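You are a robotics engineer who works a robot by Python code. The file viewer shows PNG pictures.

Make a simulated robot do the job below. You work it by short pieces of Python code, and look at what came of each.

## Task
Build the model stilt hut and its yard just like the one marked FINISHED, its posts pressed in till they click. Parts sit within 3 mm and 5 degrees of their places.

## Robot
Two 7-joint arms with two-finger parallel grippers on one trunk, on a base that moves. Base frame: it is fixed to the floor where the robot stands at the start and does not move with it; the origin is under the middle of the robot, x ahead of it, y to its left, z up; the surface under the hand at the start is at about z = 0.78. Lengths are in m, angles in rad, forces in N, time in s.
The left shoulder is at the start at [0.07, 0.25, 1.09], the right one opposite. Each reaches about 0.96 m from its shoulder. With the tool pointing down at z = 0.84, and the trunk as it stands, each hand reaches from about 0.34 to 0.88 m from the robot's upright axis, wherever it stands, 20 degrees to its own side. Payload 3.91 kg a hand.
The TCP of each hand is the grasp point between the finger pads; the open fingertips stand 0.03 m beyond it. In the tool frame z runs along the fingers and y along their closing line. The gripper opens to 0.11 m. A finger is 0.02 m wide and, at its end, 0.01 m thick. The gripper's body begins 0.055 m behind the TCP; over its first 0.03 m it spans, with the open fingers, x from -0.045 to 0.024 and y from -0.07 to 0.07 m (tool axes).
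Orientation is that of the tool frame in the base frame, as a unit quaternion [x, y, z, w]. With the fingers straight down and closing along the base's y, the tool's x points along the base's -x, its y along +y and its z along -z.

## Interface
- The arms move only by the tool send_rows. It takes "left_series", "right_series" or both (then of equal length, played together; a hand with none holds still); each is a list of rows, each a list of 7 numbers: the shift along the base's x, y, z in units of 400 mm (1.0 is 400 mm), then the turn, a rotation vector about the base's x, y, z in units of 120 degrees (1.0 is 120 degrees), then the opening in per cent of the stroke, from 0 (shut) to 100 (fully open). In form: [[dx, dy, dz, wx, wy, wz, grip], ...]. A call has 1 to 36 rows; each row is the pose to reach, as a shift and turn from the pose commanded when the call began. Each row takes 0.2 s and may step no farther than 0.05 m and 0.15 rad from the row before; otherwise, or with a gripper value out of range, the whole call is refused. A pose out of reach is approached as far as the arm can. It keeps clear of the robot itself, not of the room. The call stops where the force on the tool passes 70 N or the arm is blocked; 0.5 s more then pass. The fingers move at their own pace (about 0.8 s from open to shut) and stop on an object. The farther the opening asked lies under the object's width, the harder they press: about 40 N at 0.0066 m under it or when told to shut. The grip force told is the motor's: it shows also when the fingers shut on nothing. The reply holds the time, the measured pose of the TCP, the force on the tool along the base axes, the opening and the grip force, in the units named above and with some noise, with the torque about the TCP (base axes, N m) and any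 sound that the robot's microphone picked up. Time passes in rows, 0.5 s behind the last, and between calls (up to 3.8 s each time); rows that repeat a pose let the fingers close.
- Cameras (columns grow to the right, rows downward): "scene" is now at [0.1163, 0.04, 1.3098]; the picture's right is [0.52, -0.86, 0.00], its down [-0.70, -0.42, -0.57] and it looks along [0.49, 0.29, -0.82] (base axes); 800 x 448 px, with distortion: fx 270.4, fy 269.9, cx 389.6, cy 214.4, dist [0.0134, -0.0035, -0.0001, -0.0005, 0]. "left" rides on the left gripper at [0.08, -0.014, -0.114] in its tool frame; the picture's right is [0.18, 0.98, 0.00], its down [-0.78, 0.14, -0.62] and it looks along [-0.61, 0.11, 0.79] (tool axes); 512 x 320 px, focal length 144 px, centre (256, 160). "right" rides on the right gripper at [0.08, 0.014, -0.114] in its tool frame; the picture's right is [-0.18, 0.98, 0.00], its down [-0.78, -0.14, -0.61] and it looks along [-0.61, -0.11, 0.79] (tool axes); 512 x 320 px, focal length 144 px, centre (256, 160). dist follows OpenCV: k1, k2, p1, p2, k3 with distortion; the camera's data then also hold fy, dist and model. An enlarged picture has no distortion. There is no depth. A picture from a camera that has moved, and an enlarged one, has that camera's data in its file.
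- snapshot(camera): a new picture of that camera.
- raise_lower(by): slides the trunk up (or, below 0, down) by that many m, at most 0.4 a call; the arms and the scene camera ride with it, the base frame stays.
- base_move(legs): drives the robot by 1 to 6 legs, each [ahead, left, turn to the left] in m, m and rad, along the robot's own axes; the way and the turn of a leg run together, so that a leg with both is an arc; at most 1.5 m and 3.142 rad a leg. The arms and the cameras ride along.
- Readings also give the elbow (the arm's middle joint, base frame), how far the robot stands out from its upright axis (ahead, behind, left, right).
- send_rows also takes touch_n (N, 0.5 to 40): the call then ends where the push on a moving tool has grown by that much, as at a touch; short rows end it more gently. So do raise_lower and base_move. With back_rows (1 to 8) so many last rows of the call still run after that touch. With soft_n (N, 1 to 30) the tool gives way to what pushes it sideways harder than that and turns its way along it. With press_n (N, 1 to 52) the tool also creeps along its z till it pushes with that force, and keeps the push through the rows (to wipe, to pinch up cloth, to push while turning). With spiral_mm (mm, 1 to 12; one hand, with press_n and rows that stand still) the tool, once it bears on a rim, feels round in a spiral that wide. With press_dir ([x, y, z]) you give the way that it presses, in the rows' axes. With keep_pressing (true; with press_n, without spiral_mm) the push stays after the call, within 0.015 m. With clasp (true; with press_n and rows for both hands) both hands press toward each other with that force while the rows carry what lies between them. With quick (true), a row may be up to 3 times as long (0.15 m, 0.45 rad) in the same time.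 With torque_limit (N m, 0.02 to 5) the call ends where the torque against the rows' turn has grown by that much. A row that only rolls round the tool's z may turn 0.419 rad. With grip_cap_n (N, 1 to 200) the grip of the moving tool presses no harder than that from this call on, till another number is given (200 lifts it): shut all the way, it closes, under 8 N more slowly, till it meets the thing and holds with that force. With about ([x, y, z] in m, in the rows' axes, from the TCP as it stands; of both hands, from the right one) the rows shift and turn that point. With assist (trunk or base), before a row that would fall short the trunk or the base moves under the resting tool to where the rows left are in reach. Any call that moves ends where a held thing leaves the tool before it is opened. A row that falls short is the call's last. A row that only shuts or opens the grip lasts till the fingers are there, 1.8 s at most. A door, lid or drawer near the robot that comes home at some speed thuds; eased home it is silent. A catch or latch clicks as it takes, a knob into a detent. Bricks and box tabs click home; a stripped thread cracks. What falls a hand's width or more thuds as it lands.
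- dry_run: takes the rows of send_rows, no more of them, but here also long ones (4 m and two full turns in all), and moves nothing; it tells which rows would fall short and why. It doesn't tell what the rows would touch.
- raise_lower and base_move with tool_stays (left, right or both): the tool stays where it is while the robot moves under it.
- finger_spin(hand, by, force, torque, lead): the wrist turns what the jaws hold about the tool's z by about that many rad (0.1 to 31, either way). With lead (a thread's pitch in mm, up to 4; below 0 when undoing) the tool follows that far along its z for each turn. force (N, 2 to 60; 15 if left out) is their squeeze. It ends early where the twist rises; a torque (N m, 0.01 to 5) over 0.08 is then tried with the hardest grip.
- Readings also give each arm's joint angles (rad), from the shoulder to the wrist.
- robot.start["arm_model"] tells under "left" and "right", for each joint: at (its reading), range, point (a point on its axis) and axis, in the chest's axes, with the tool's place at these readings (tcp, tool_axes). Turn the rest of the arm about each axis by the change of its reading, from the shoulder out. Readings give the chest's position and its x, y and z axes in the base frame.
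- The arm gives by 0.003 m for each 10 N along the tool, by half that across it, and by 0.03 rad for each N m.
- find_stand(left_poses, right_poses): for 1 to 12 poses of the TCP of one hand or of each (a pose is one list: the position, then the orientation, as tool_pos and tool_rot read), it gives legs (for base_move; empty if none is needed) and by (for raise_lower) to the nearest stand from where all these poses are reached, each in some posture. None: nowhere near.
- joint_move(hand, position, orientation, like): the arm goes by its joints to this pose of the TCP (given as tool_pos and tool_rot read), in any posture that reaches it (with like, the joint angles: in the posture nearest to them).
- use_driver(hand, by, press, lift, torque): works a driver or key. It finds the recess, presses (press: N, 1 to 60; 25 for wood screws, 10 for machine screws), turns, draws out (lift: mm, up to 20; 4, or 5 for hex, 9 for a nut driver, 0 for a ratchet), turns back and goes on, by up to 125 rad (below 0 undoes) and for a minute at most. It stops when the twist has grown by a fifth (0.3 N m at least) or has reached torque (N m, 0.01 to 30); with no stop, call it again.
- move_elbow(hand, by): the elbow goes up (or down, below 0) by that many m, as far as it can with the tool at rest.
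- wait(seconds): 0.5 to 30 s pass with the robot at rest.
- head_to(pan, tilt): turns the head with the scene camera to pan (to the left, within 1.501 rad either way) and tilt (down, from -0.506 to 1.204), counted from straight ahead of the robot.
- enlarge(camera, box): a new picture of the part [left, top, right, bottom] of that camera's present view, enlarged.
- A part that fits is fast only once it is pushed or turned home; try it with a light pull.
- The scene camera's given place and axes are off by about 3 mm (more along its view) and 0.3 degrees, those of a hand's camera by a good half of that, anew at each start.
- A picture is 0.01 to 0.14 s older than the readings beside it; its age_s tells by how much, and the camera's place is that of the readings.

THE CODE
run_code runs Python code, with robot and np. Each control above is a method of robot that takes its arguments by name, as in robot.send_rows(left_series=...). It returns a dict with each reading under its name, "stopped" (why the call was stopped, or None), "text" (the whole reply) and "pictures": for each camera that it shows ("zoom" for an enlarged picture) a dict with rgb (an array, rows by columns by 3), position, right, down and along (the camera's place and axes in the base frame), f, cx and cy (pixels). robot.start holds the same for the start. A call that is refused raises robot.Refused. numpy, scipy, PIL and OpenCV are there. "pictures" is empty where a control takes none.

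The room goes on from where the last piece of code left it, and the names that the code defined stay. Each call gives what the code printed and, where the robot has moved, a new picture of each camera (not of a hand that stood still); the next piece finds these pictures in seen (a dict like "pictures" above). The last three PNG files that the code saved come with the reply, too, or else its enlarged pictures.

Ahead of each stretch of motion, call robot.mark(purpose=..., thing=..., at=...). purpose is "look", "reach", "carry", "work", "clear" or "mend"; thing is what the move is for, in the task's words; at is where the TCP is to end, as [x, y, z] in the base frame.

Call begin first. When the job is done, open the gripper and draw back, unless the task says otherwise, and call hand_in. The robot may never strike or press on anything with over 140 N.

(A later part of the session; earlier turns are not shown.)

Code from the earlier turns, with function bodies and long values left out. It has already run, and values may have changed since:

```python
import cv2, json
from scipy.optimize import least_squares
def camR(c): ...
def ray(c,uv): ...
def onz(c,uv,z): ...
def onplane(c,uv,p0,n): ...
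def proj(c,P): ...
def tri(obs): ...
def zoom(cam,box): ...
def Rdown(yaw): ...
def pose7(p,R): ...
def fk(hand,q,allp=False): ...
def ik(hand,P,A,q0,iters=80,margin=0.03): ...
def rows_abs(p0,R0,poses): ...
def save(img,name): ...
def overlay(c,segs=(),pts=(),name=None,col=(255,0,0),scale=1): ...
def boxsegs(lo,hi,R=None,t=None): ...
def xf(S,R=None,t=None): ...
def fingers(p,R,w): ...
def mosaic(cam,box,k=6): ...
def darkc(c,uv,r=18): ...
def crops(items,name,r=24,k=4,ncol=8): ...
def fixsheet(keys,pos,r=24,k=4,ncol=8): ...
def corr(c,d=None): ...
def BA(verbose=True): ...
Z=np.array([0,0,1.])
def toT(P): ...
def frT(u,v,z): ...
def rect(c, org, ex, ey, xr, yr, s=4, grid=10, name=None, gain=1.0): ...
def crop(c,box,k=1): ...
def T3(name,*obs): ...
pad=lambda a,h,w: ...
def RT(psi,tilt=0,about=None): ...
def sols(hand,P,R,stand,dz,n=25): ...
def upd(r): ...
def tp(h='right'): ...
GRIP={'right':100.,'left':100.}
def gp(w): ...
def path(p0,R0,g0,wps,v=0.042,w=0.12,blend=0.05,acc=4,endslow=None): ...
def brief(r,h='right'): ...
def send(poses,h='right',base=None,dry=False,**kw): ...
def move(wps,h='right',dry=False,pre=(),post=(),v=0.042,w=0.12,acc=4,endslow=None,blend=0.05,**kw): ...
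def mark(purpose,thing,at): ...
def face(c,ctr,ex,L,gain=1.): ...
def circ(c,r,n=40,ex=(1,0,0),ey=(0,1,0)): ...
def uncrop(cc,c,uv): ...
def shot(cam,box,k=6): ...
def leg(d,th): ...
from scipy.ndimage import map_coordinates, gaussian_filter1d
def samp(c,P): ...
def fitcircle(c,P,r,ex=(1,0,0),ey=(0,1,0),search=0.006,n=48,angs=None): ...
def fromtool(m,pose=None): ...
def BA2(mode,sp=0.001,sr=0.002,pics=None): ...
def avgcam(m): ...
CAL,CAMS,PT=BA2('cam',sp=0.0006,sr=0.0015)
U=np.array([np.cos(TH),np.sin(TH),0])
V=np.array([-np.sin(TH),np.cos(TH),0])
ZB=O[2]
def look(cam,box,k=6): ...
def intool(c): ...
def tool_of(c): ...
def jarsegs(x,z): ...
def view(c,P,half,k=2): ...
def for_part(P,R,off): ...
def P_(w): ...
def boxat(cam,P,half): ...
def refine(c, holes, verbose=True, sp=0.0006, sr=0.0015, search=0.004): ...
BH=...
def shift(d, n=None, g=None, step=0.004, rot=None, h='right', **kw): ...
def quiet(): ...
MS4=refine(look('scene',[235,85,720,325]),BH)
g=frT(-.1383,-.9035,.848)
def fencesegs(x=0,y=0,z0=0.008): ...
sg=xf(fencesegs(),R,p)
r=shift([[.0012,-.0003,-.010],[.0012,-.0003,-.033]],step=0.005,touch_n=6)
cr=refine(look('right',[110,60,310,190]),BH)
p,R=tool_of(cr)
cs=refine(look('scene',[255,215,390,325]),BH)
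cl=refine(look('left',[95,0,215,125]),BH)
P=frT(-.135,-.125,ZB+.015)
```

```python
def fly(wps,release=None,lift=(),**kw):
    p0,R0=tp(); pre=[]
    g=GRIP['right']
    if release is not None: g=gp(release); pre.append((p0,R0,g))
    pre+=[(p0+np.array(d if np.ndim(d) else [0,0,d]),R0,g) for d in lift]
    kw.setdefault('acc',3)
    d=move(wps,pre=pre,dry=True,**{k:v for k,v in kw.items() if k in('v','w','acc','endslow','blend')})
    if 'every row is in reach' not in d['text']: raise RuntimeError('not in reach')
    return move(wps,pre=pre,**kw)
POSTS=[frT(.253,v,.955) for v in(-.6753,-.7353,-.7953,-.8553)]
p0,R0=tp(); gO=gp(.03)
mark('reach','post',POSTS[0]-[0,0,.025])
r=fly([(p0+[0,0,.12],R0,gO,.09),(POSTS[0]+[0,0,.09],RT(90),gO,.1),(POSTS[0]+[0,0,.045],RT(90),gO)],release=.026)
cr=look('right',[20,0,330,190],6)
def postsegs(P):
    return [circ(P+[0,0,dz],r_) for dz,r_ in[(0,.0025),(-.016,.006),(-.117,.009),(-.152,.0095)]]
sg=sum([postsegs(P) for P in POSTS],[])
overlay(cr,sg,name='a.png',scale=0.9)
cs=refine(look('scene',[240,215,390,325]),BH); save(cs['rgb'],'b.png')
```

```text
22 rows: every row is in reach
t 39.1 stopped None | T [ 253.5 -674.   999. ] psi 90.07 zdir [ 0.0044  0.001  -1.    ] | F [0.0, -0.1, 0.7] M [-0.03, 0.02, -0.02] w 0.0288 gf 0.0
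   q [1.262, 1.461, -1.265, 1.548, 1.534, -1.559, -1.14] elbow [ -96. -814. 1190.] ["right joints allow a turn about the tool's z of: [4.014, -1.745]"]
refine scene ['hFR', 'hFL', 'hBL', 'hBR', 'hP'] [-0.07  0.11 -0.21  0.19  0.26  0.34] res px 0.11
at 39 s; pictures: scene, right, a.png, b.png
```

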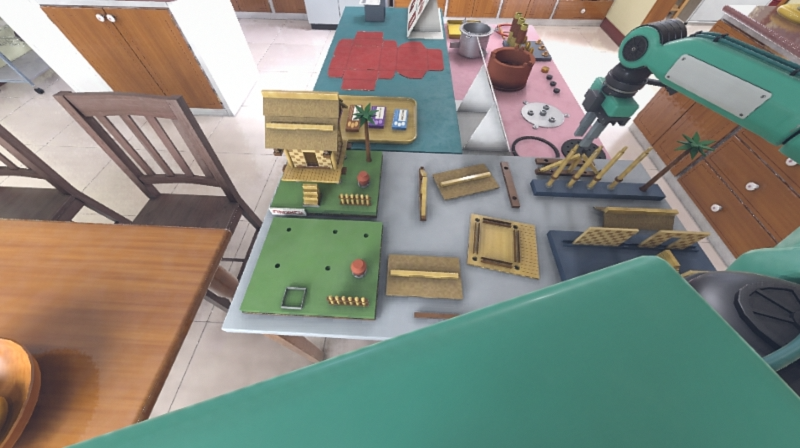

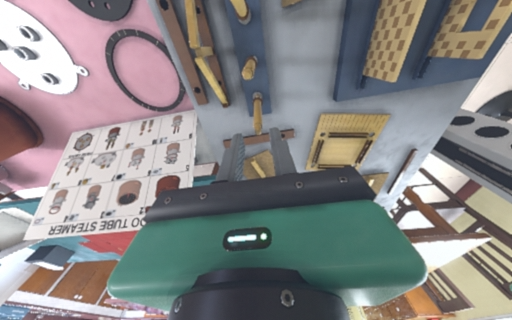

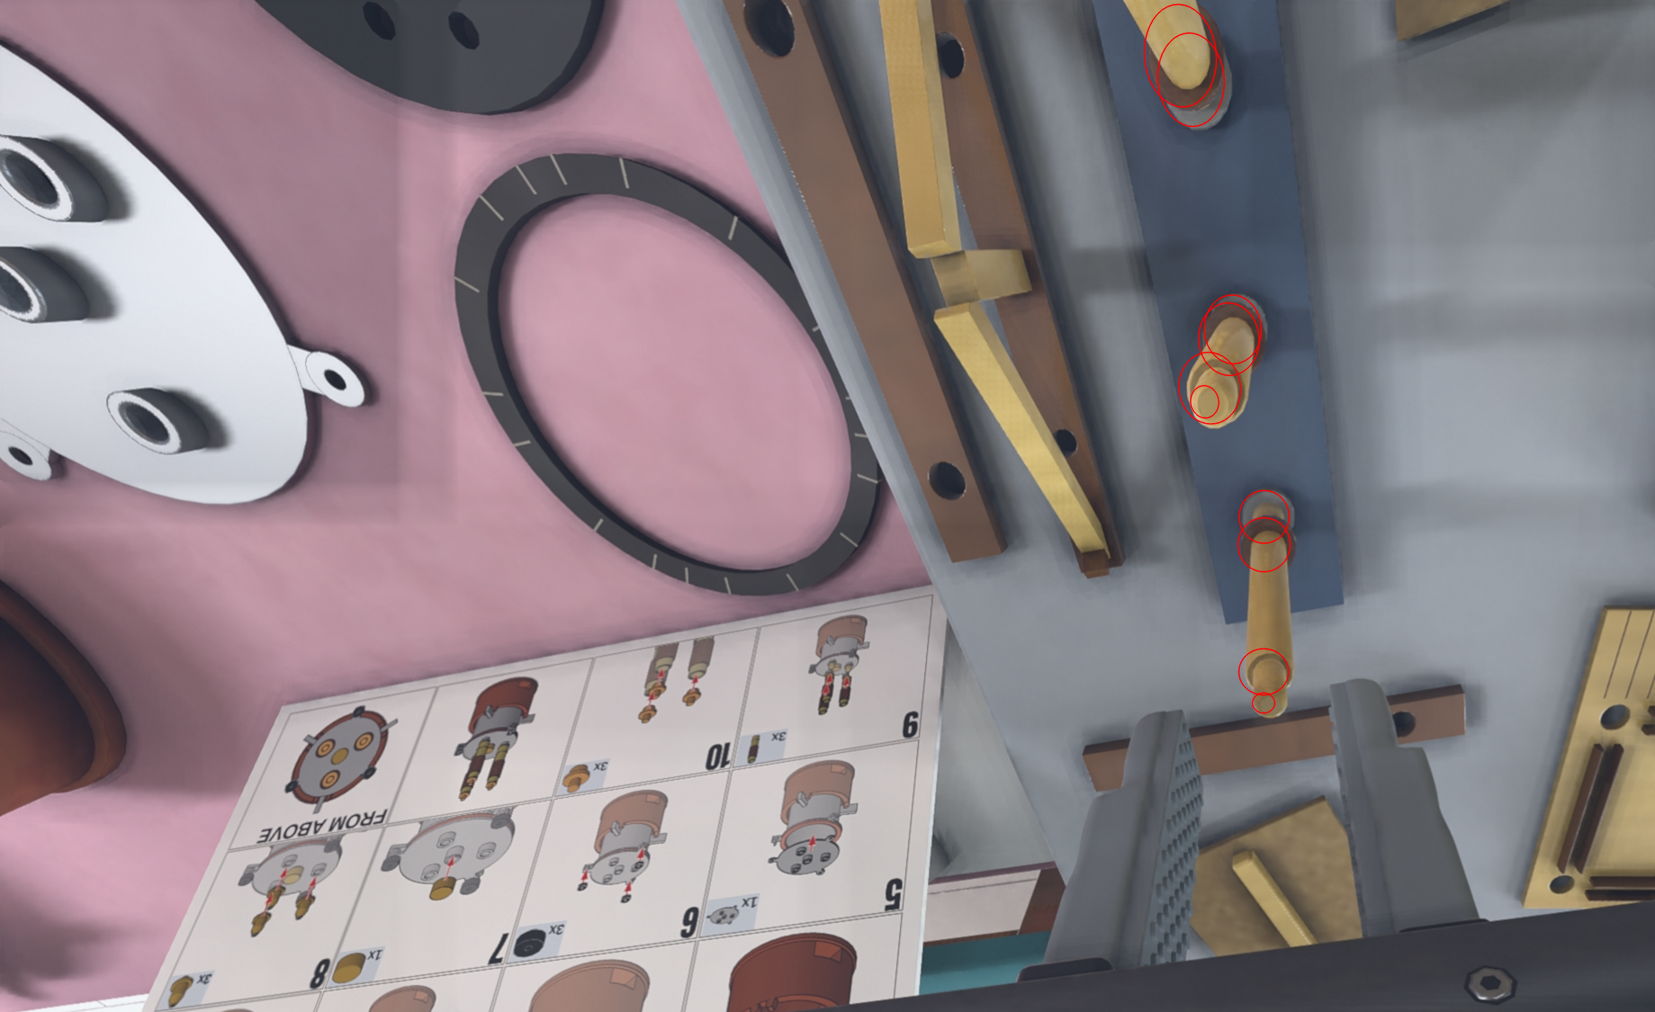

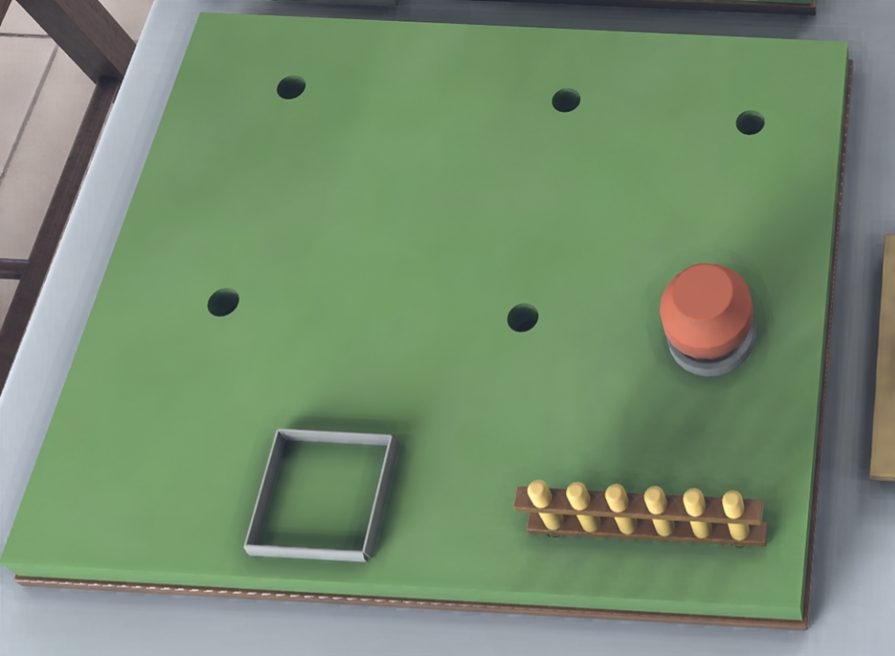

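```python
RKC=cr
def pick(g,R,wopen,close=0.,lo=0,hi=1,v=0.03,via=()):
    r=move(list(via)+[(g,R,gp(wopen))],post=[(g,R,gp(close))],v=v,acc=2)
    if r['stopped'] is not None or not lo<r['right_width']<hi: raise RuntimeError('grip check')
    return r
def carry_post(hole):
    p0,R0=tp(); H=BH[hole][0]; mark('carry','post',H+[0,0,.131])
    side=[(frT(-.06,-.2,1.04),RT(90),0,.12)] if hole=='hFR' else []
    return fly([(p0+[0,0,.115],R0,0,.07)]+side+[(H+[0,0,.235],RT(90),0,.07),(H+[0,0,.160],RT(90),0)],lift=(.004,.011,.021),endslow=5)
pick(frT(.2522,-.6752,.930),RT(90),.026,lo=.009,hi=.014)
r=carry_post('hBL')
```

```text
t 40.8 stopped None | T [ 250.8 -675.9  931.4] psi 90.07 zdir [ 0.0015  0.0013 -1.    ] | F [0.4, 0.2, 0.2] M [0.05, -0.01, -0.01] w 0.0108 gf 39.6
   q [1.152, 1.445, -1.312, 1.527, 1.525, -1.407, -1.141] elbow [ -93. -810. 1182.] ["right joints allow a turn about the tool's z of: [4.014, -1.745]"]
27 rows: every row is in reach
t 47.4 stopped None | T [ 54.4  61.4 965.1] psi 90.07 zdir [ 0.0015  0.0013 -1.    ] | F [-0.3, 0.3, -0.5] M [0.01, 0.0, 0.03] w 0.0108 gf 40.0
   q [1.403, 0.009, -1.482, 1.361, 1.384, -1.618, 0.12] elbow [  75. -311. 1144.] ["right joints allow a turn about the tool's z of: [2.967, -2.967]"]
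at 47 s; pictures: scene, right
```

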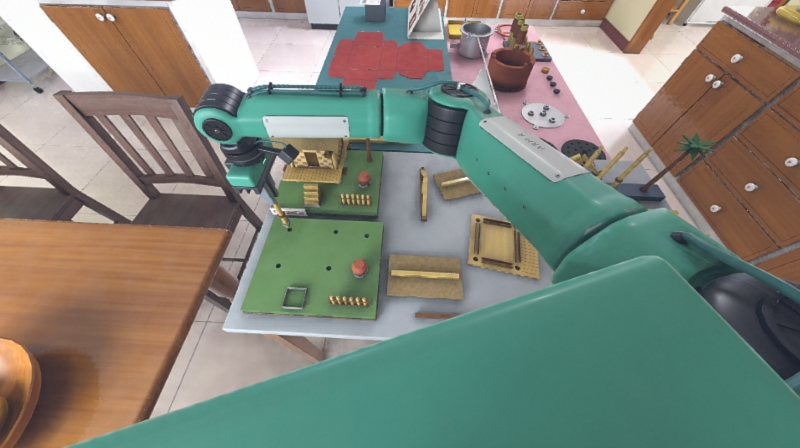

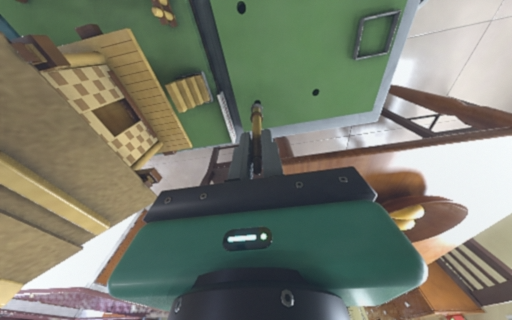

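```python
def views3(rbox=[110,0,400,190],lbox=[95,0,215,125],sbox=[240,160,390,325],holes=None):
    holes=holes or BH
    return refine(look('right',rbox),holes),refine(look('left',lbox),holes),refine(look('scene',sbox),holes)
cr,cl,cs=views3(); p,R=tool_of(cr); print(P_(p),P_(tp()[0]),R.as_matrix()[:,2]@np.c_[U,V])
def postmodel(x=0,y=0,z=-.025,ax=0,ay=0):
    return [circ([x+ax*dz,y+ay*dz,z+dz],r_) for dz,r_ in[(.016,.006),(.117,.009),(.122,.009),(.152,.0095),(.156,.0095),(.170,.006)]]
sg=xf(postmodel(),R,p); H=BH['hBL'][0]
save(np.vstack([np.hstack([overlay(view(c,H+[0,0,.03],0.04,560),s_) for c in(cr,cl,cs)]) for s_ in(sg,[])]),'a.png')
```

```text
refine right ['hFL', 'hBR'] [ 0.03 -0.59  0.51 -0.89  0.1  -0.34] res px 0.05
refine left ['hFR', 'hFL', 'hBL', 'hBR', 'hP'] [-0.3  -0.4  -0.   -1.05  1.09 -1.37] res px 0.09
refine scene ['hFR', 'hFL', 'hBL', 'hBR', 'hP'] [-0.11  0.16 -0.28  0.17  0.22  0.37] res px 0.15
(np.float64(53.5), np.float64(60.9), np.float64(964.6)) (np.float64(54.4), np.float64(61.4), np.float64(965.1)) [ 0.0018 -0.0001]
at 47 s; pictures: a.png
```

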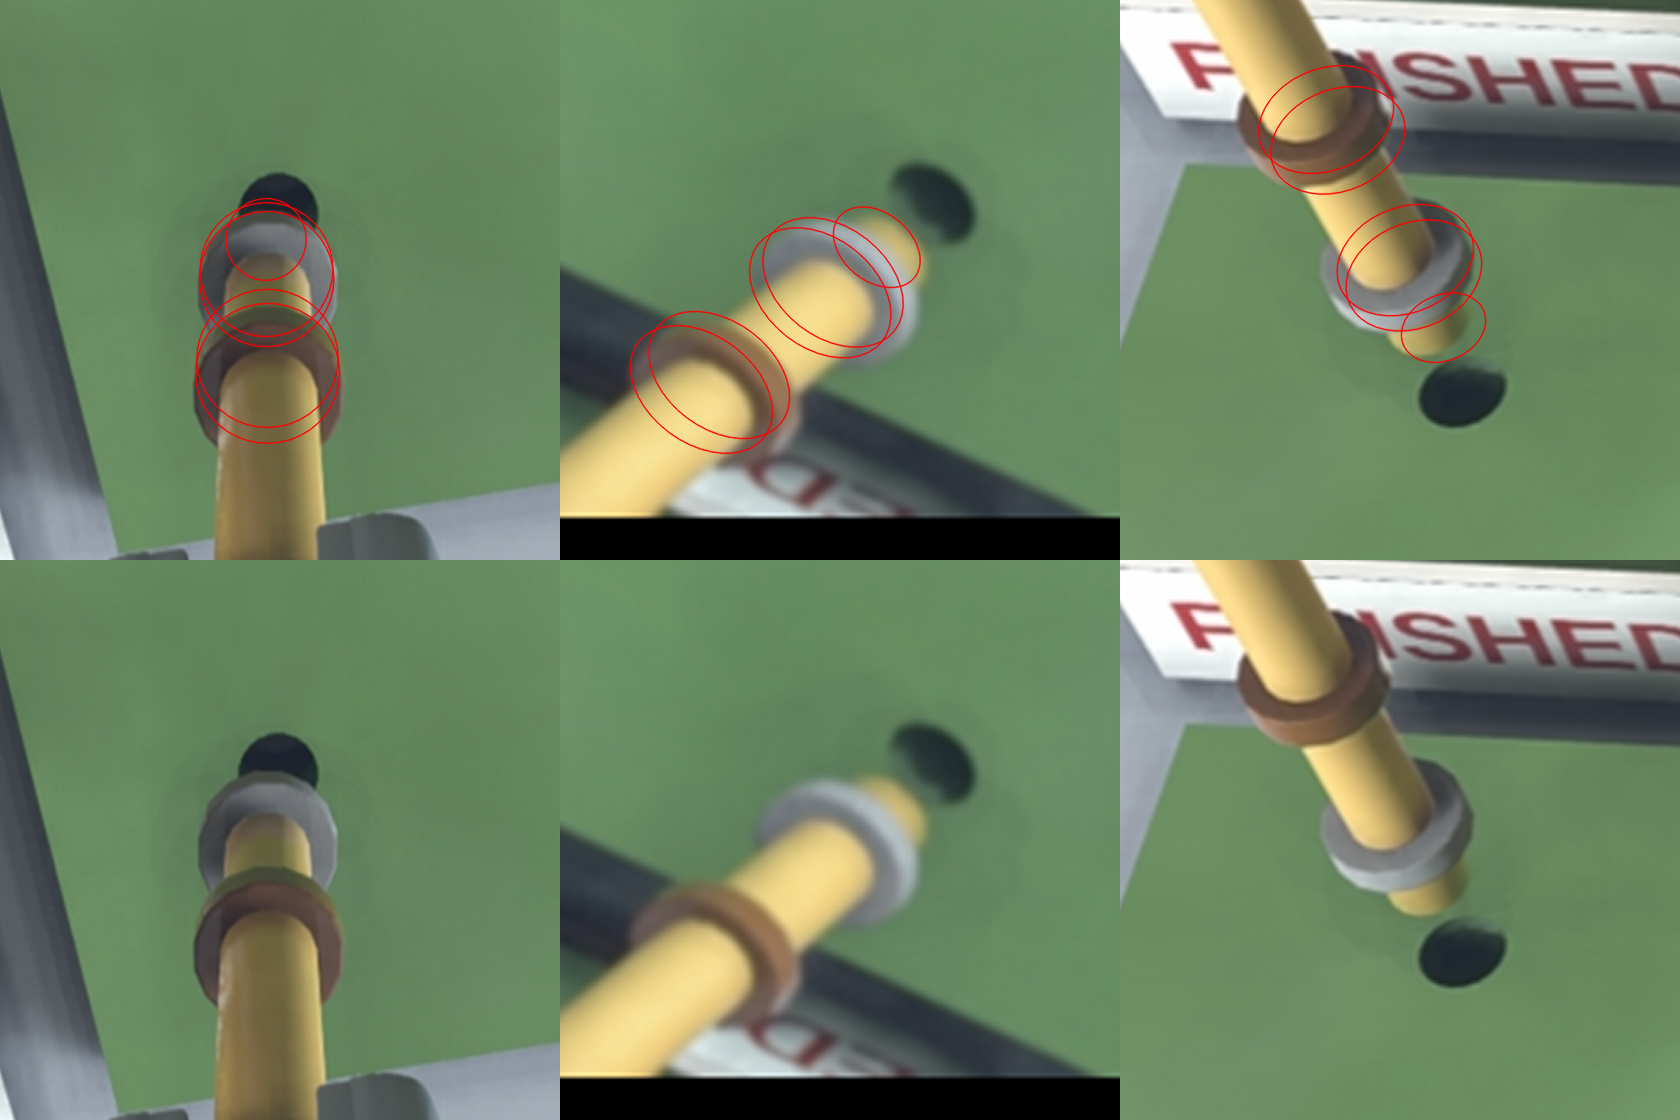

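```python
def cyl_obs(c,P0,d,ts,r,search=0.004):
    d=d/np.linalg.norm(d); out=[]; ds=0.00005; s=np.arange(-r-search-.001,r+search+.001,ds)
    for t in ts:
        P=P0+d*t; n=np.cross(d,P-c['position']); n/=np.linalg.norm(n)
        im,ok=samp(c,P+s[None,:,None]*n+np.linspace(-.001,.001,5)[:,None,None]*d)
        if not ok.all(): continue
        im=im.mean(0); g=np.linalg.norm(gaussian_filter1d(im,4,axis=0,order=1),axis=1); k=int(round(r/ds)); m=np.arange(k+15,len(s)-k-15)
        gs=gaussian_filter1d(g,3); sc_=np.sqrt(gs[m-k]*gs[m+k]); i=m[sc_.argmax()]; e=[]
        for j in(i-k,i+k):
            w=g[j-14:j+15]; w=np.clip(w-0.6*w.max(),0,None); e.append((w*s[j-14:j+15]).sum()/w.sum())
        if abs((e[1]-e[0])/2/r-1)<0.09: out.append((P+n*(e[0]+e[1])/2,n,np.linalg.norm(P-c['position'])/c['f'],(e[1]-e[0])))
    return out
def fitaxis(cams,P0,d,zs,r=0.006,search=0.004,verbose=True,tiltprior=0.02):
    # P0: a point on the axis (reference height); zs: heights (list, or one list per camera)
    P0=np.array(P0,float); d=np.array(d,float); d=d/d[2]
    for it in range(2):
        ob=[]
        for i,c in enumerate(cams):
            z=np.array(zs[i] if np.ndim(zs[0]) else zs); ob+=[o+(i,) for o in cyl_obs(c,P0,d,(z-P0[2])*np.linalg.norm(d),r,search if it==0 else 0.0012)]
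        def res(x):
            return np.r_[[(np.r_[P0[:2]+x[:2]+(d[:2]+x[2:])*(Q[2]-P0[2]),Q[2]]-Q)@n/(0.00003+0.25*px) for Q,n,px,w,i in ob],x[:2]/0.005,x[2:]/tiltprior]
        so=least_squares(res,np.zeros(4),loss='cauchy',f_scale=1.0,x_scale=[1e-3,1e-3,1e-2,1e-2]); x=so.x
        P0=P0+np.r_[x[:2],0]; d=d+np.r_[x[2:],0]
    if verbose:
        I=np.array([o[4] for o in ob]); f=so.fun[:-4]*np.array([0.00003+0.25*o[2] for o in ob])*1e3
        print('axis at',(toT(P0)*1e3).round(2),'lean(u,v) mrad',(np.array([d@U,d@V])*1e3).round(1),[(int((I==i).sum()),round(float(np.median(f[I==i])),2),round(float(np.median(np.abs(f[I==i]))),2)) for i in range(len(cams)) if (I==i).any()])
    return P0,d
def heldpost(cams,p,R,ztip=0.146):
    zt=R.as_matrix()[:,2]; tip=p+zt*ztip
    zs=np.r_[np.arange(.027,.040,.003),np.arange(.066,.112,.004)]+tip[2]
    return fitaxis(cams,tip,-zt,zs)
tip,d=heldpost((cr,cl,cs),p,R); print(R.inv().apply(tip-p))
heldpost((cr,cs),p,R);heldpost((cl,cs),p,R);
def postw(tip,d,dz=0): return [circ(tip+d*(h+dz),r_) for h,r_ in[(0,.005),(.014,.0095),(.018,.0095),(.048,.009),(.053,.009)]]
save(np.hstack([overlay(view(c,H+[0,0,.03],0.04,560),postw(tip,d)) for c in(cr,cl,cs)]),'a.png')
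```

```text
axis at [ 53.97  62.47 818.56] lean(u,v) mrad [-2.2  1.2] [(17, 0.09, 0.09), (7, 0.04, 0.04), (17, -0.08, 0.09)]
[-0.0016 -0.0002  0.146 ]
axis at [ 53.94  62.52 818.56] lean(u,v) mrad [-1.6  1.2] [(17, 0.01, 0.11), (17, -0.04, 0.08)]
axis at [ 54.01  62.58 818.56] lean(u,v) mrad [-5.5 -1.8] [(7, 0.02, 0.06), (17, -0.04, 0.08)]
at 47 s; pictures: a.png
```

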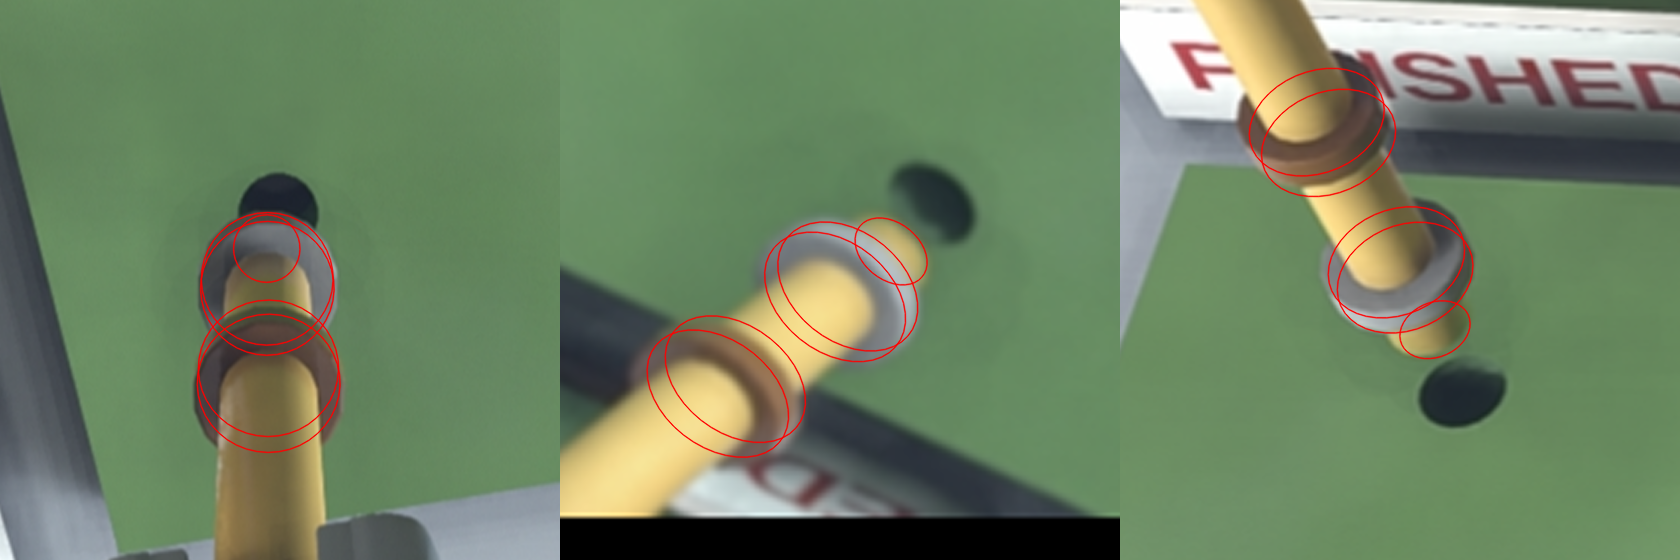

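```python
e=toT(H)-toT(tip)
r=shift([[e[0],e[1],-.007],[e[0],e[1],-.031]],step=0.005,touch_n=6)
cr,cl,cs=views3(); p,R=tool_of(cr); print(P_(p)); tip,d=heldpost((cr,cl,cs),p,R)
save(np.hstack([view(c,H+[0,0,.015],0.03,560)['rgb'] for c in(cr,cl,cs)]),'a.png')
```

```text
t 49.6 stopped stopped in row 7 (right hand): the force on the tool changed by as much as was asked; the commanded pose now lies on the row's line, as far along as the tool got | T [ 52.1  61.5 936.8] psi 90.07 zdir [ 0.0015  0.0013 -1.    ] | F [0.8, -1.0, -0.3] M [0.02, 0.01, -0.01] w 0.0108 gf 40.1
   q [1.363, 0.007, -1.504, 1.354, 1.349, -1.587, 0.117] elbow [  69. -312. 1127.] ["right joints allow a turn about the tool's z of: [2.967, -3.142]", 'heard: snap', "stopped in row 7 (right hand): the force on the tool changed by as much as was asked; the commanded pose now lies on the row's line, as far along as the tool got"]
refine right ['hFL'] [-0.36 -0.73 -0.02 -1.01  0.52  0.55] res px 0.03
refine left ['hFR', 'hFL', 'hBR', 'hP'] [-0.33 -0.38 -0.01 -1.1   1.12 -1.4 ] res px 0.11
refine scene ['hFR', 'hFL', 'hBR', 'hP'] [-0.04  0.2  -0.31  0.15  0.28  0.57] res px 0.14
(np.float64(51.7), np.float64(60.5), np.float64(936.0))
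axis at [ 52.07  62.14 789.97] lean(u,v) mrad [-1.5  0.5] [(17, 0.03, 0.06), (15, 0.09, 0.1), (17, -0.07, 0.09)]
at 50 s; pictures: scene, right, a.png
```

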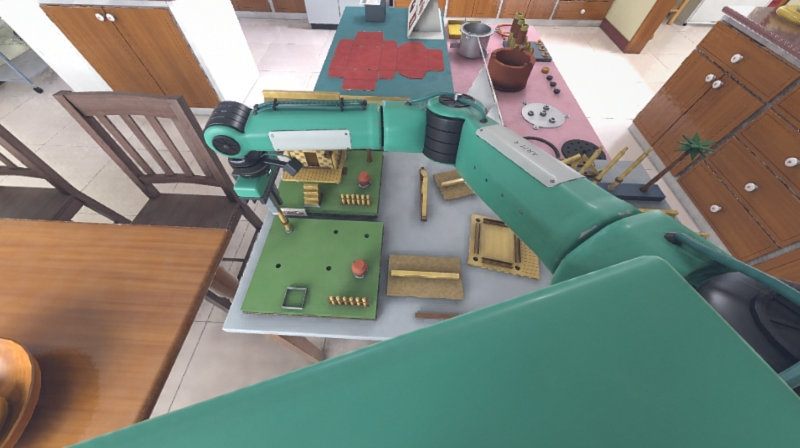

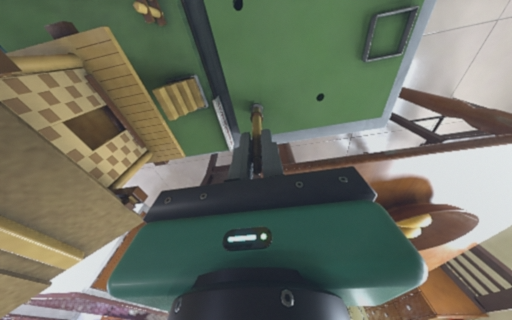

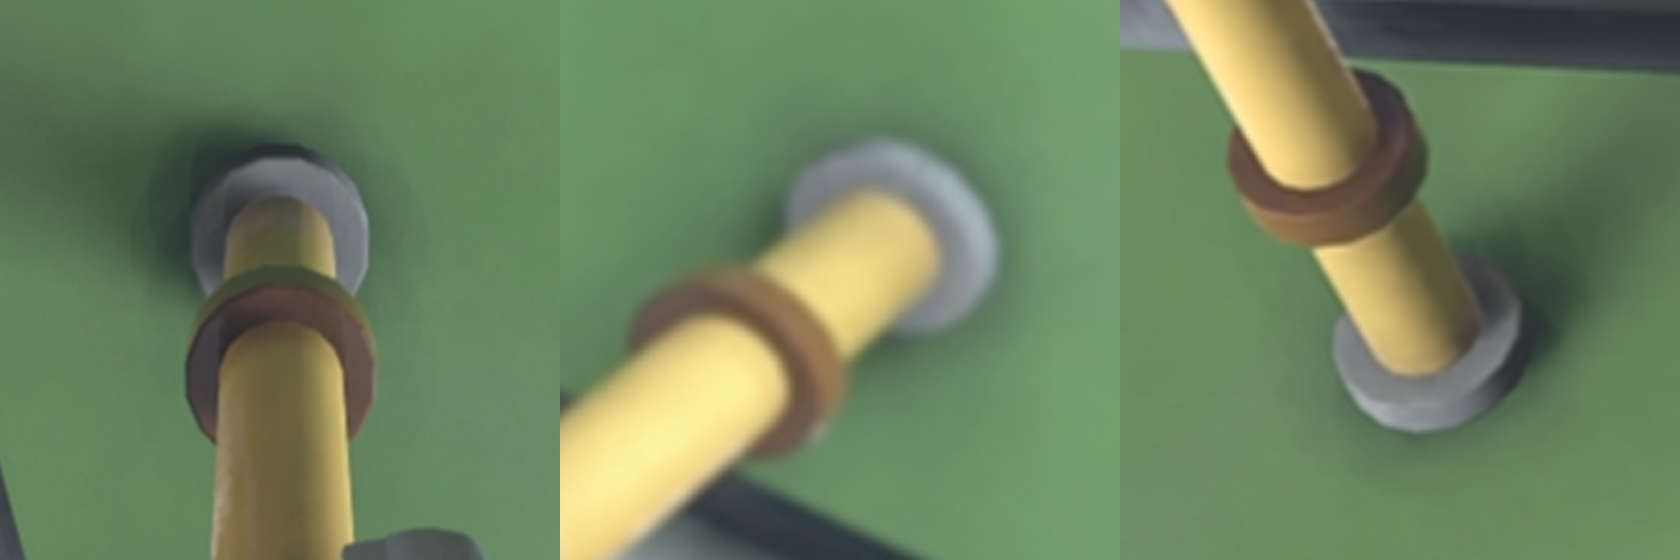

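```python
def fetch_post(i,side=()):
    p0,R0=tp(); gO=gp(.028); g=frT(.2525,[-.6752,-.7352,-.7952,-.8552][i],.930)
    mark('reach','post',g)
    r=fly([(p0+[0,0,.12],R0,gO,.05)]+list(side)+[(g+[0,0,.12],RT(90),gO,.05),(g,RT(90),gO)],release=.026,post=[(g,RT(90),0)],endslow=5)
    if r['stopped'] is not None or not .009<r['right_width']<.014: raise RuntimeError('grip check')
def check_post(hole):
    global cr,cl,cs,tip,d,H
    H=BH[hole][0]; cr,cl,cs=views3(); p,R=tool_of(cr); print(P_(p)); tip,d=heldpost((cr,cl,cs),p,R); print('in tool',R.inv().apply(tip-p))
    save(np.hstack([overlay(view(c,H+[0,0,.03],0.04,560),[circ(tip+d*h,r_) for h,r_ in[(0,.005),(.0145,.01),(.056,.0095)]]) for c in(cr,cl,cs)]),'a.png')
fetch_post(1); r=carry_post('hFL'); check_post('hFL')
```

```text
29 rows: every row is in reach
t 57.2 stopped None | T [ 250.2 -736.1  930.6] psi 90.07 zdir [ 0.0005 -0.01   -0.9999] | F [0.5, -1.0, 0.8] M [-0.14, -0.07, -0.03] w 0.0108 gf 40.0
   q [1.056, 1.482, -1.237, 1.424, 1.545, -1.386, -1.285] elbow [-106. -819. 1192.] ["right joints allow a turn about the tool's z of: [4.189, -1.571]"]
30 rows: every row is in reach
t 64.3 stopped None | T [-50.2  60.6 963.9] psi 89.98 zdir [-0.0023  0.0059 -1.    ] | F [0.1, 0.2, 0.1] M [0.02, -0.03, -0.02] w 0.0108 gf 40.0
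   q [1.36, -0.044, -1.506, 1.567, 1.353, -1.635, 0.374] elbow [  63. -294. 1134.] ["right joints allow a turn about the tool's z of: [2.793, -3.316]"]
refine right ['hFL', 'hBR'] [ 0.26  0.45  0.51  0.71 -0.76  0.7 ] res px 0.06
refine left ['hFR', 'hP'] [-0.29 -0.24 -0.04 -0.81  1.08 -1.14] res px 0.03
refine scene ['hFR', 'hFL', 'hBR', 'hP'] [-0.03  0.2  -0.31  0.18  0.32  0.52] res px 0.15
(np.float64(-50.4), np.float64(61.0), np.float64(963.5))
axis at [-50.39  64.55 817.54] lean(u,v) mrad [ 2.1 -5.6] [(17, 0.07, 0.11), (17, 0.03, 0.05), (17, -0.08, 0.11)]
in tool [-0.0029 -0.      0.146 ]
at 64 s; pictures: scene, right, a.png
```

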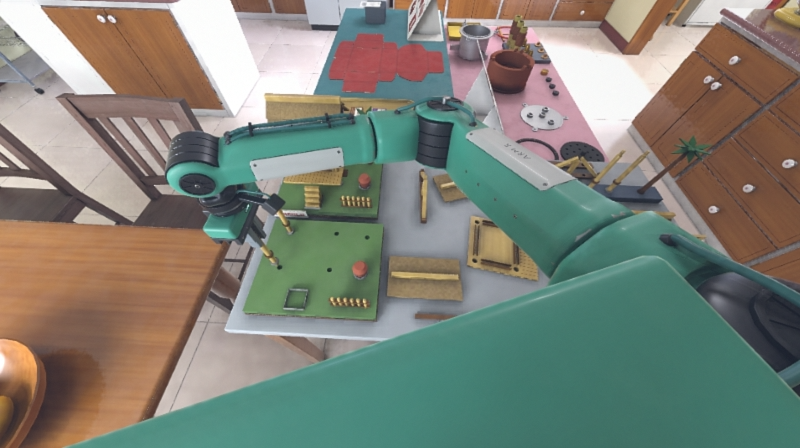

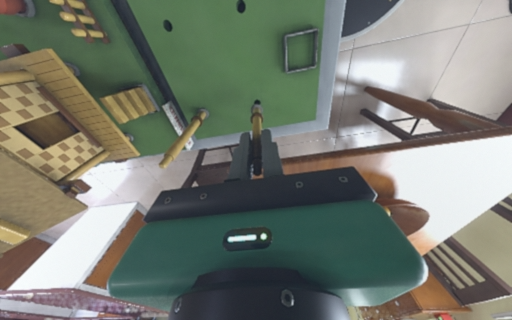

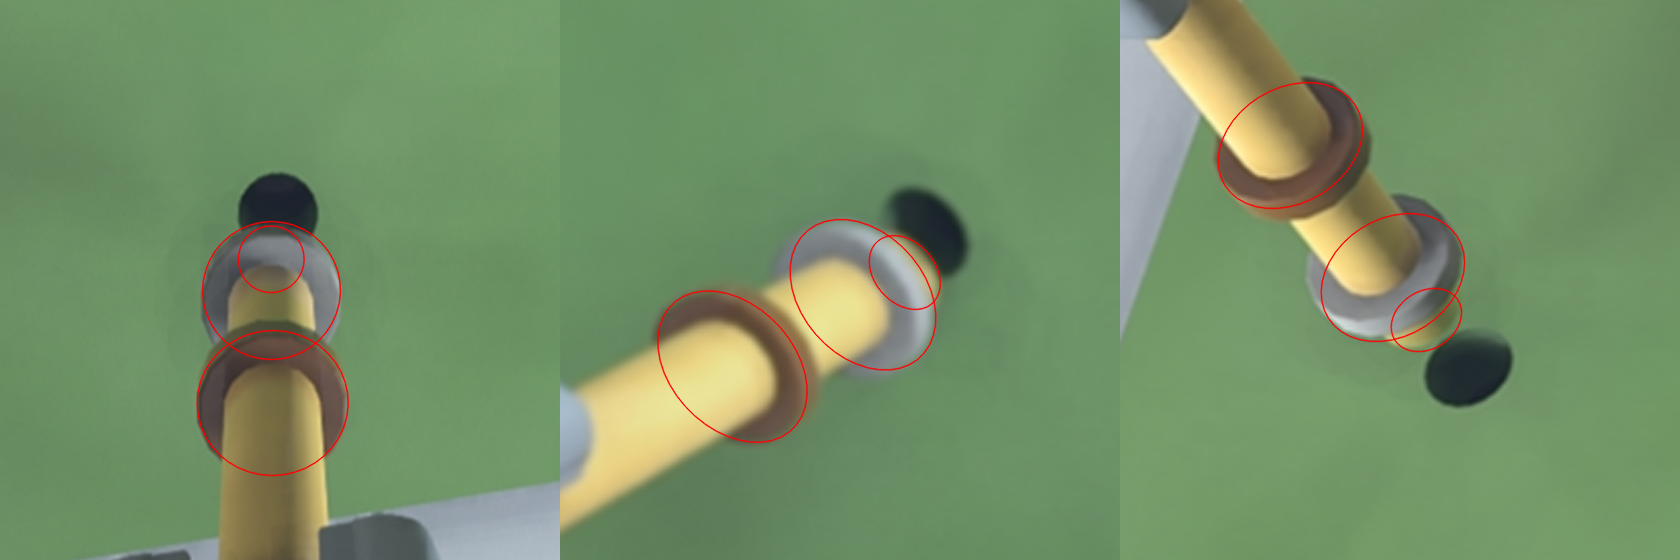

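```python
def standing(hole,cams,zmax=.135):
    return fitaxis(cams,BH[hole][0],Z,np.r_[np.arange(.012,.026,.003),np.arange(.052,zmax,.004)]+ZB,search=.003)
standing('hBL',(cr,cl,cs))
def press_post():
    p,R=tool_of(cr); dn=d/np.linalg.norm(d); rv=np.cross(dn,Z)
    if np.linalg.norm(rv)<.003: rv=rv*0
    e=toT(H)-toT(tip+np.cross(rv,tip-p)); dz=ZB-.0145-tip[2]
    r=shift([[e[0],e[1],-.006],[e[0],e[1],dz-.0025]],step=0.005,rot=rv,touch_n=8)
    return r
r=press_post()
cr,cl,cs=views3(); p,R=tool_of(cr); print(P_(p)); tip,d=heldpost((cr,cl,cs),p,R)
save(np.hstack([view(c,H+[0,0,.015],0.03,560)['rgb'] for c in(cr,cl,cs)]),'a.png')
```

```text
axis at [ 52.01  62.07 804.84] lean(u,v) mrad [3.6 0.6] [(26, 0.03, 0.06), (14, -0.01, 0.07), (26, -0.15, 0.19)]
t 66.0 stopped None | T [-52.3  59.6 934.7] psi 90.07 zdir [ 0.  0. -1.] | F [1.3, -1.0, 3.8] M [-0.12, -0.02, 0.01] w 0.0108 gf 40.0
   q [1.321, -0.042, -1.539, 1.557, 1.316, -1.606, 0.368] elbow [  61. -295. 1120.] ["right joints allow a turn about the tool's z of: [2.793, -3.316]", 'heard: snap']
refine right ['hBR'] [ 0.46 -0.02  0.22 -0.06 -0.86  0.04] res px 0.02
refine left ['hFR', 'hP'] [-0.26 -0.25 -0.05 -0.78  1.09 -1.11] res px 0.04
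refine scene ['hFR', 'hBR', 'hP'] [-0.1   0.1  -0.1   0.3   0.46  0.57] res px 0.09
(np.float64(-52.5), np.float64(59.7), np.float64(934.9))
axis at [-52.28  62.55 788.85] lean(u,v) mrad [-0.2 -1.3] [(16, 0.02, 0.04), (17, -0.01, 0.04), (17, -0.04, 0.08)]
at 66 s; pictures: scene, right, a.png
```

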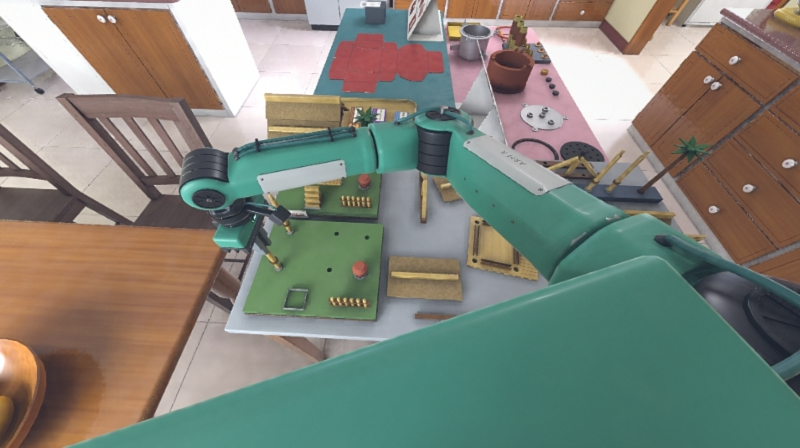

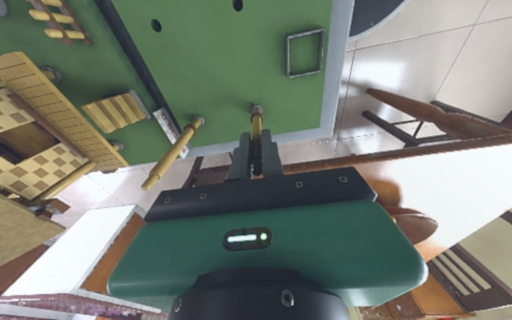

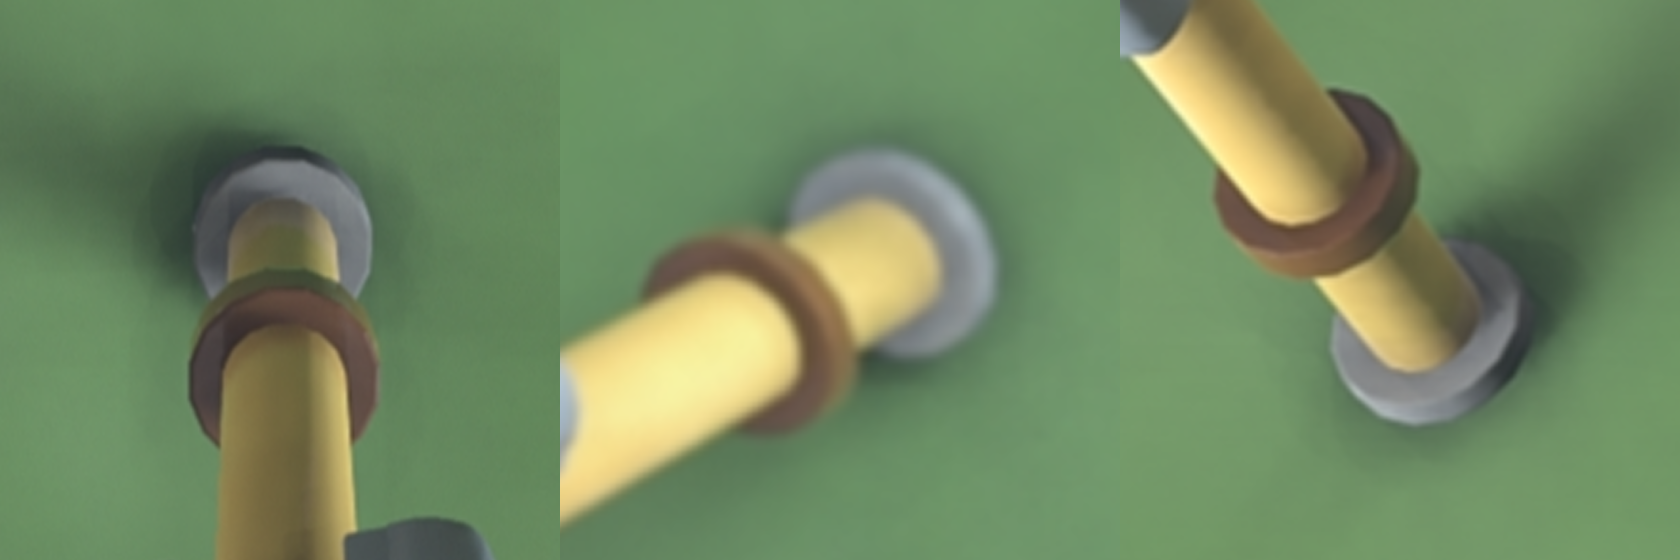

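```python
fetch_post(2); r=carry_post('hBR'); check_post('hBR')
standing('hBL',(cr,cl,cs)); standing('hFL',(cr,cl,cs))
```

```text
31 rows: every row is in reach
t 74.4 stopped None | T [ 253.1 -795.5  929.4] psi 90.07 zdir [-0.0003 -0.0028 -1.    ] | F [-1.2, -1.0, -0.4] M [-0.06, 0.06, 0.0] w 0.0108 gf 39.6
   q [1.061, 1.499, -1.274, 1.285, 1.595, -1.354, -1.443] elbow [-115. -823. 1202.] ["right joints allow a turn about the tool's z of: [4.363, -1.571]"]
27 rows: every row is in reach
t 80.8 stopped None | T [ 51.6 -62.  965.1] psi 90.07 zdir [ 0.0018  0.0041 -1.    ] | F [0.1, 0.1, -0.8] M [0.02, 0.01, 0.05] w 0.0108 gf 40.0
   q [1.318, 0.311, -1.421, 1.749, 1.339, -1.676, 0.188] elbow [  99. -429. 1120.] ["right joints allow a turn about the tool's z of: [2.967, -3.142]"]
refine right ['hFR', 'hBR', 'hP'] [ 0.5  -0.75  0.42 -0.94 -0.74 -0.25] res px 0.07
refine left ['hFR', 'hBR', 'hP'] [-0.48 -0.38 -0.03 -1.28  1.68 -1.64] res px 0.1
refine scene ['hFR', 'hBR', 'hP'] [-0.1   0.08 -0.07  0.25  0.4   0.55] res px 0.08
(np.float64(51.6), np.float64(-62.0), np.float64(964.9))
axis at [ 51.88 -60.94 818.86] lean(u,v) mrad [-0.1  1.1] [(17, -0.02, 0.04), (17, -0.05, 0.06), (17, 0.05, 0.09)]
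in tool [-0.0005 -0.      0.146 ]
axis at [ 52.03  62.22 804.84] lean(u,v) mrad [-0. -1.] [(17, 1.46, 1.46), (15, 0.01, 0.09), (26, -0.0, 0.06)]
axis at [-52.13  62.14 804.84] lean(u,v) mrad [2.8 0.9] [(20, 0.01, 0.19), (26, 0.01, 0.02), (26, -0.01, 0.03)]
at 81 s; pictures: scene, right, a.png
```

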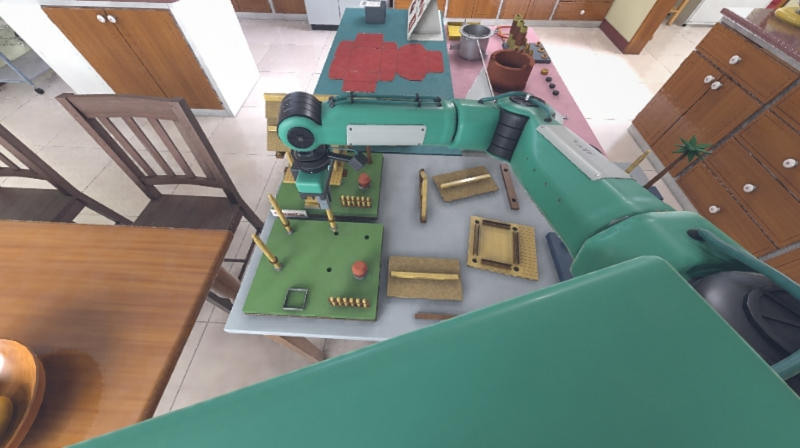

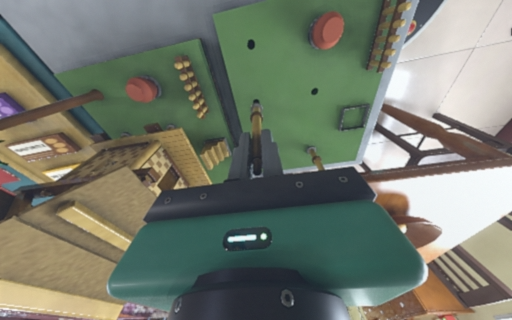

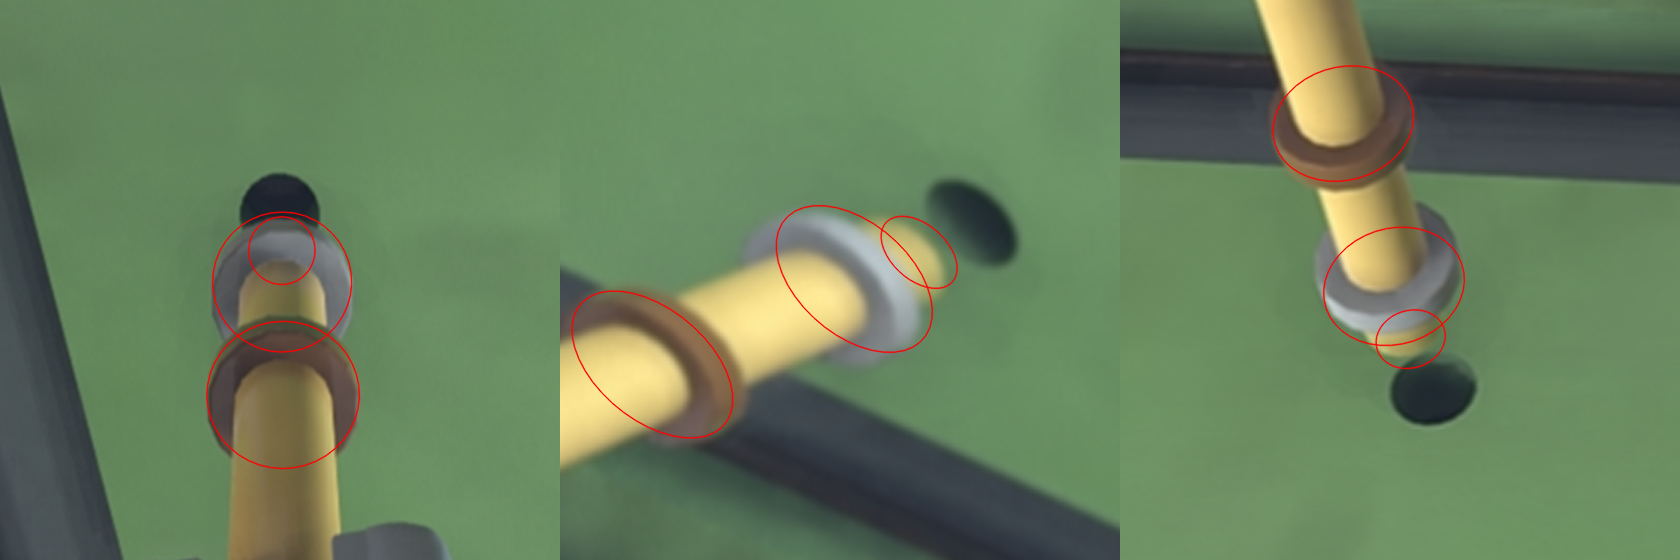

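```python
tip=tip+d*0.002
r=press_post()
cr,cl,cs=views3(); p,R=tool_of(cr); print(P_(p)); tip,d=heldpost((cr,cl,cs),p,R)
save(np.hstack([view(c,H+[0,0,.015],0.03,560)['rgb'] for c in(cr,cl,cs)]),'a.png')
# palm crown, from three stored views
cp0=crop(CAMS['S0'],(2820,660,3214,1000),1.8); cp2=crop(CAMS['L2'],(320,700,540,860),3.5); cp4=crop(MS4,(2560,250,2877,470),2.4)
save(np.hstack([pad(c['rgb'],620,c['rgb'].shape[1]) for c in(cp0,cp2,cp4)]),'b.png')
```

```text
t 82.8 stopped None | T [ 52.6 -62.4 934. ] psi 89.91 zdir [ 0.0018  0.0041 -1.    ] | F [1.8, -1.4, 6.0] M [-0.09, 0.02, 0.04] w 0.0108 gf 39.7
   q [1.274, 0.311, -1.45, 1.733, 1.292, -1.637, 0.175] elbow [  94. -433. 1104.] ["right joints allow a turn about the tool's z of: [2.967, -3.142]", 'heard: snap']
refine right ['hFR', 'hP'] [-0.34 -0.35 -0.07 -0.55  0.45  0.85] res px 0.05
refine left ['hFR', 'hP'] [-0.19 -0.23 -0.03 -0.71  0.83 -0.71] res px 0.03
refine scene ['hFR', 'hP'] [-0.05  0.11 -0.13  0.26  0.41  0.58] res px 0.09
(np.float64(51.7), np.float64(-63.0), np.float64(933.6))
axis at [ 51.97 -62.08 787.62] lean(u,v) mrad [-0.1  2.8] [(17, -0.01, 0.03), (17, -0.05, 0.08), (17, 0.03, 0.05)]
at 83 s; pictures: scene, right, a.png
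```

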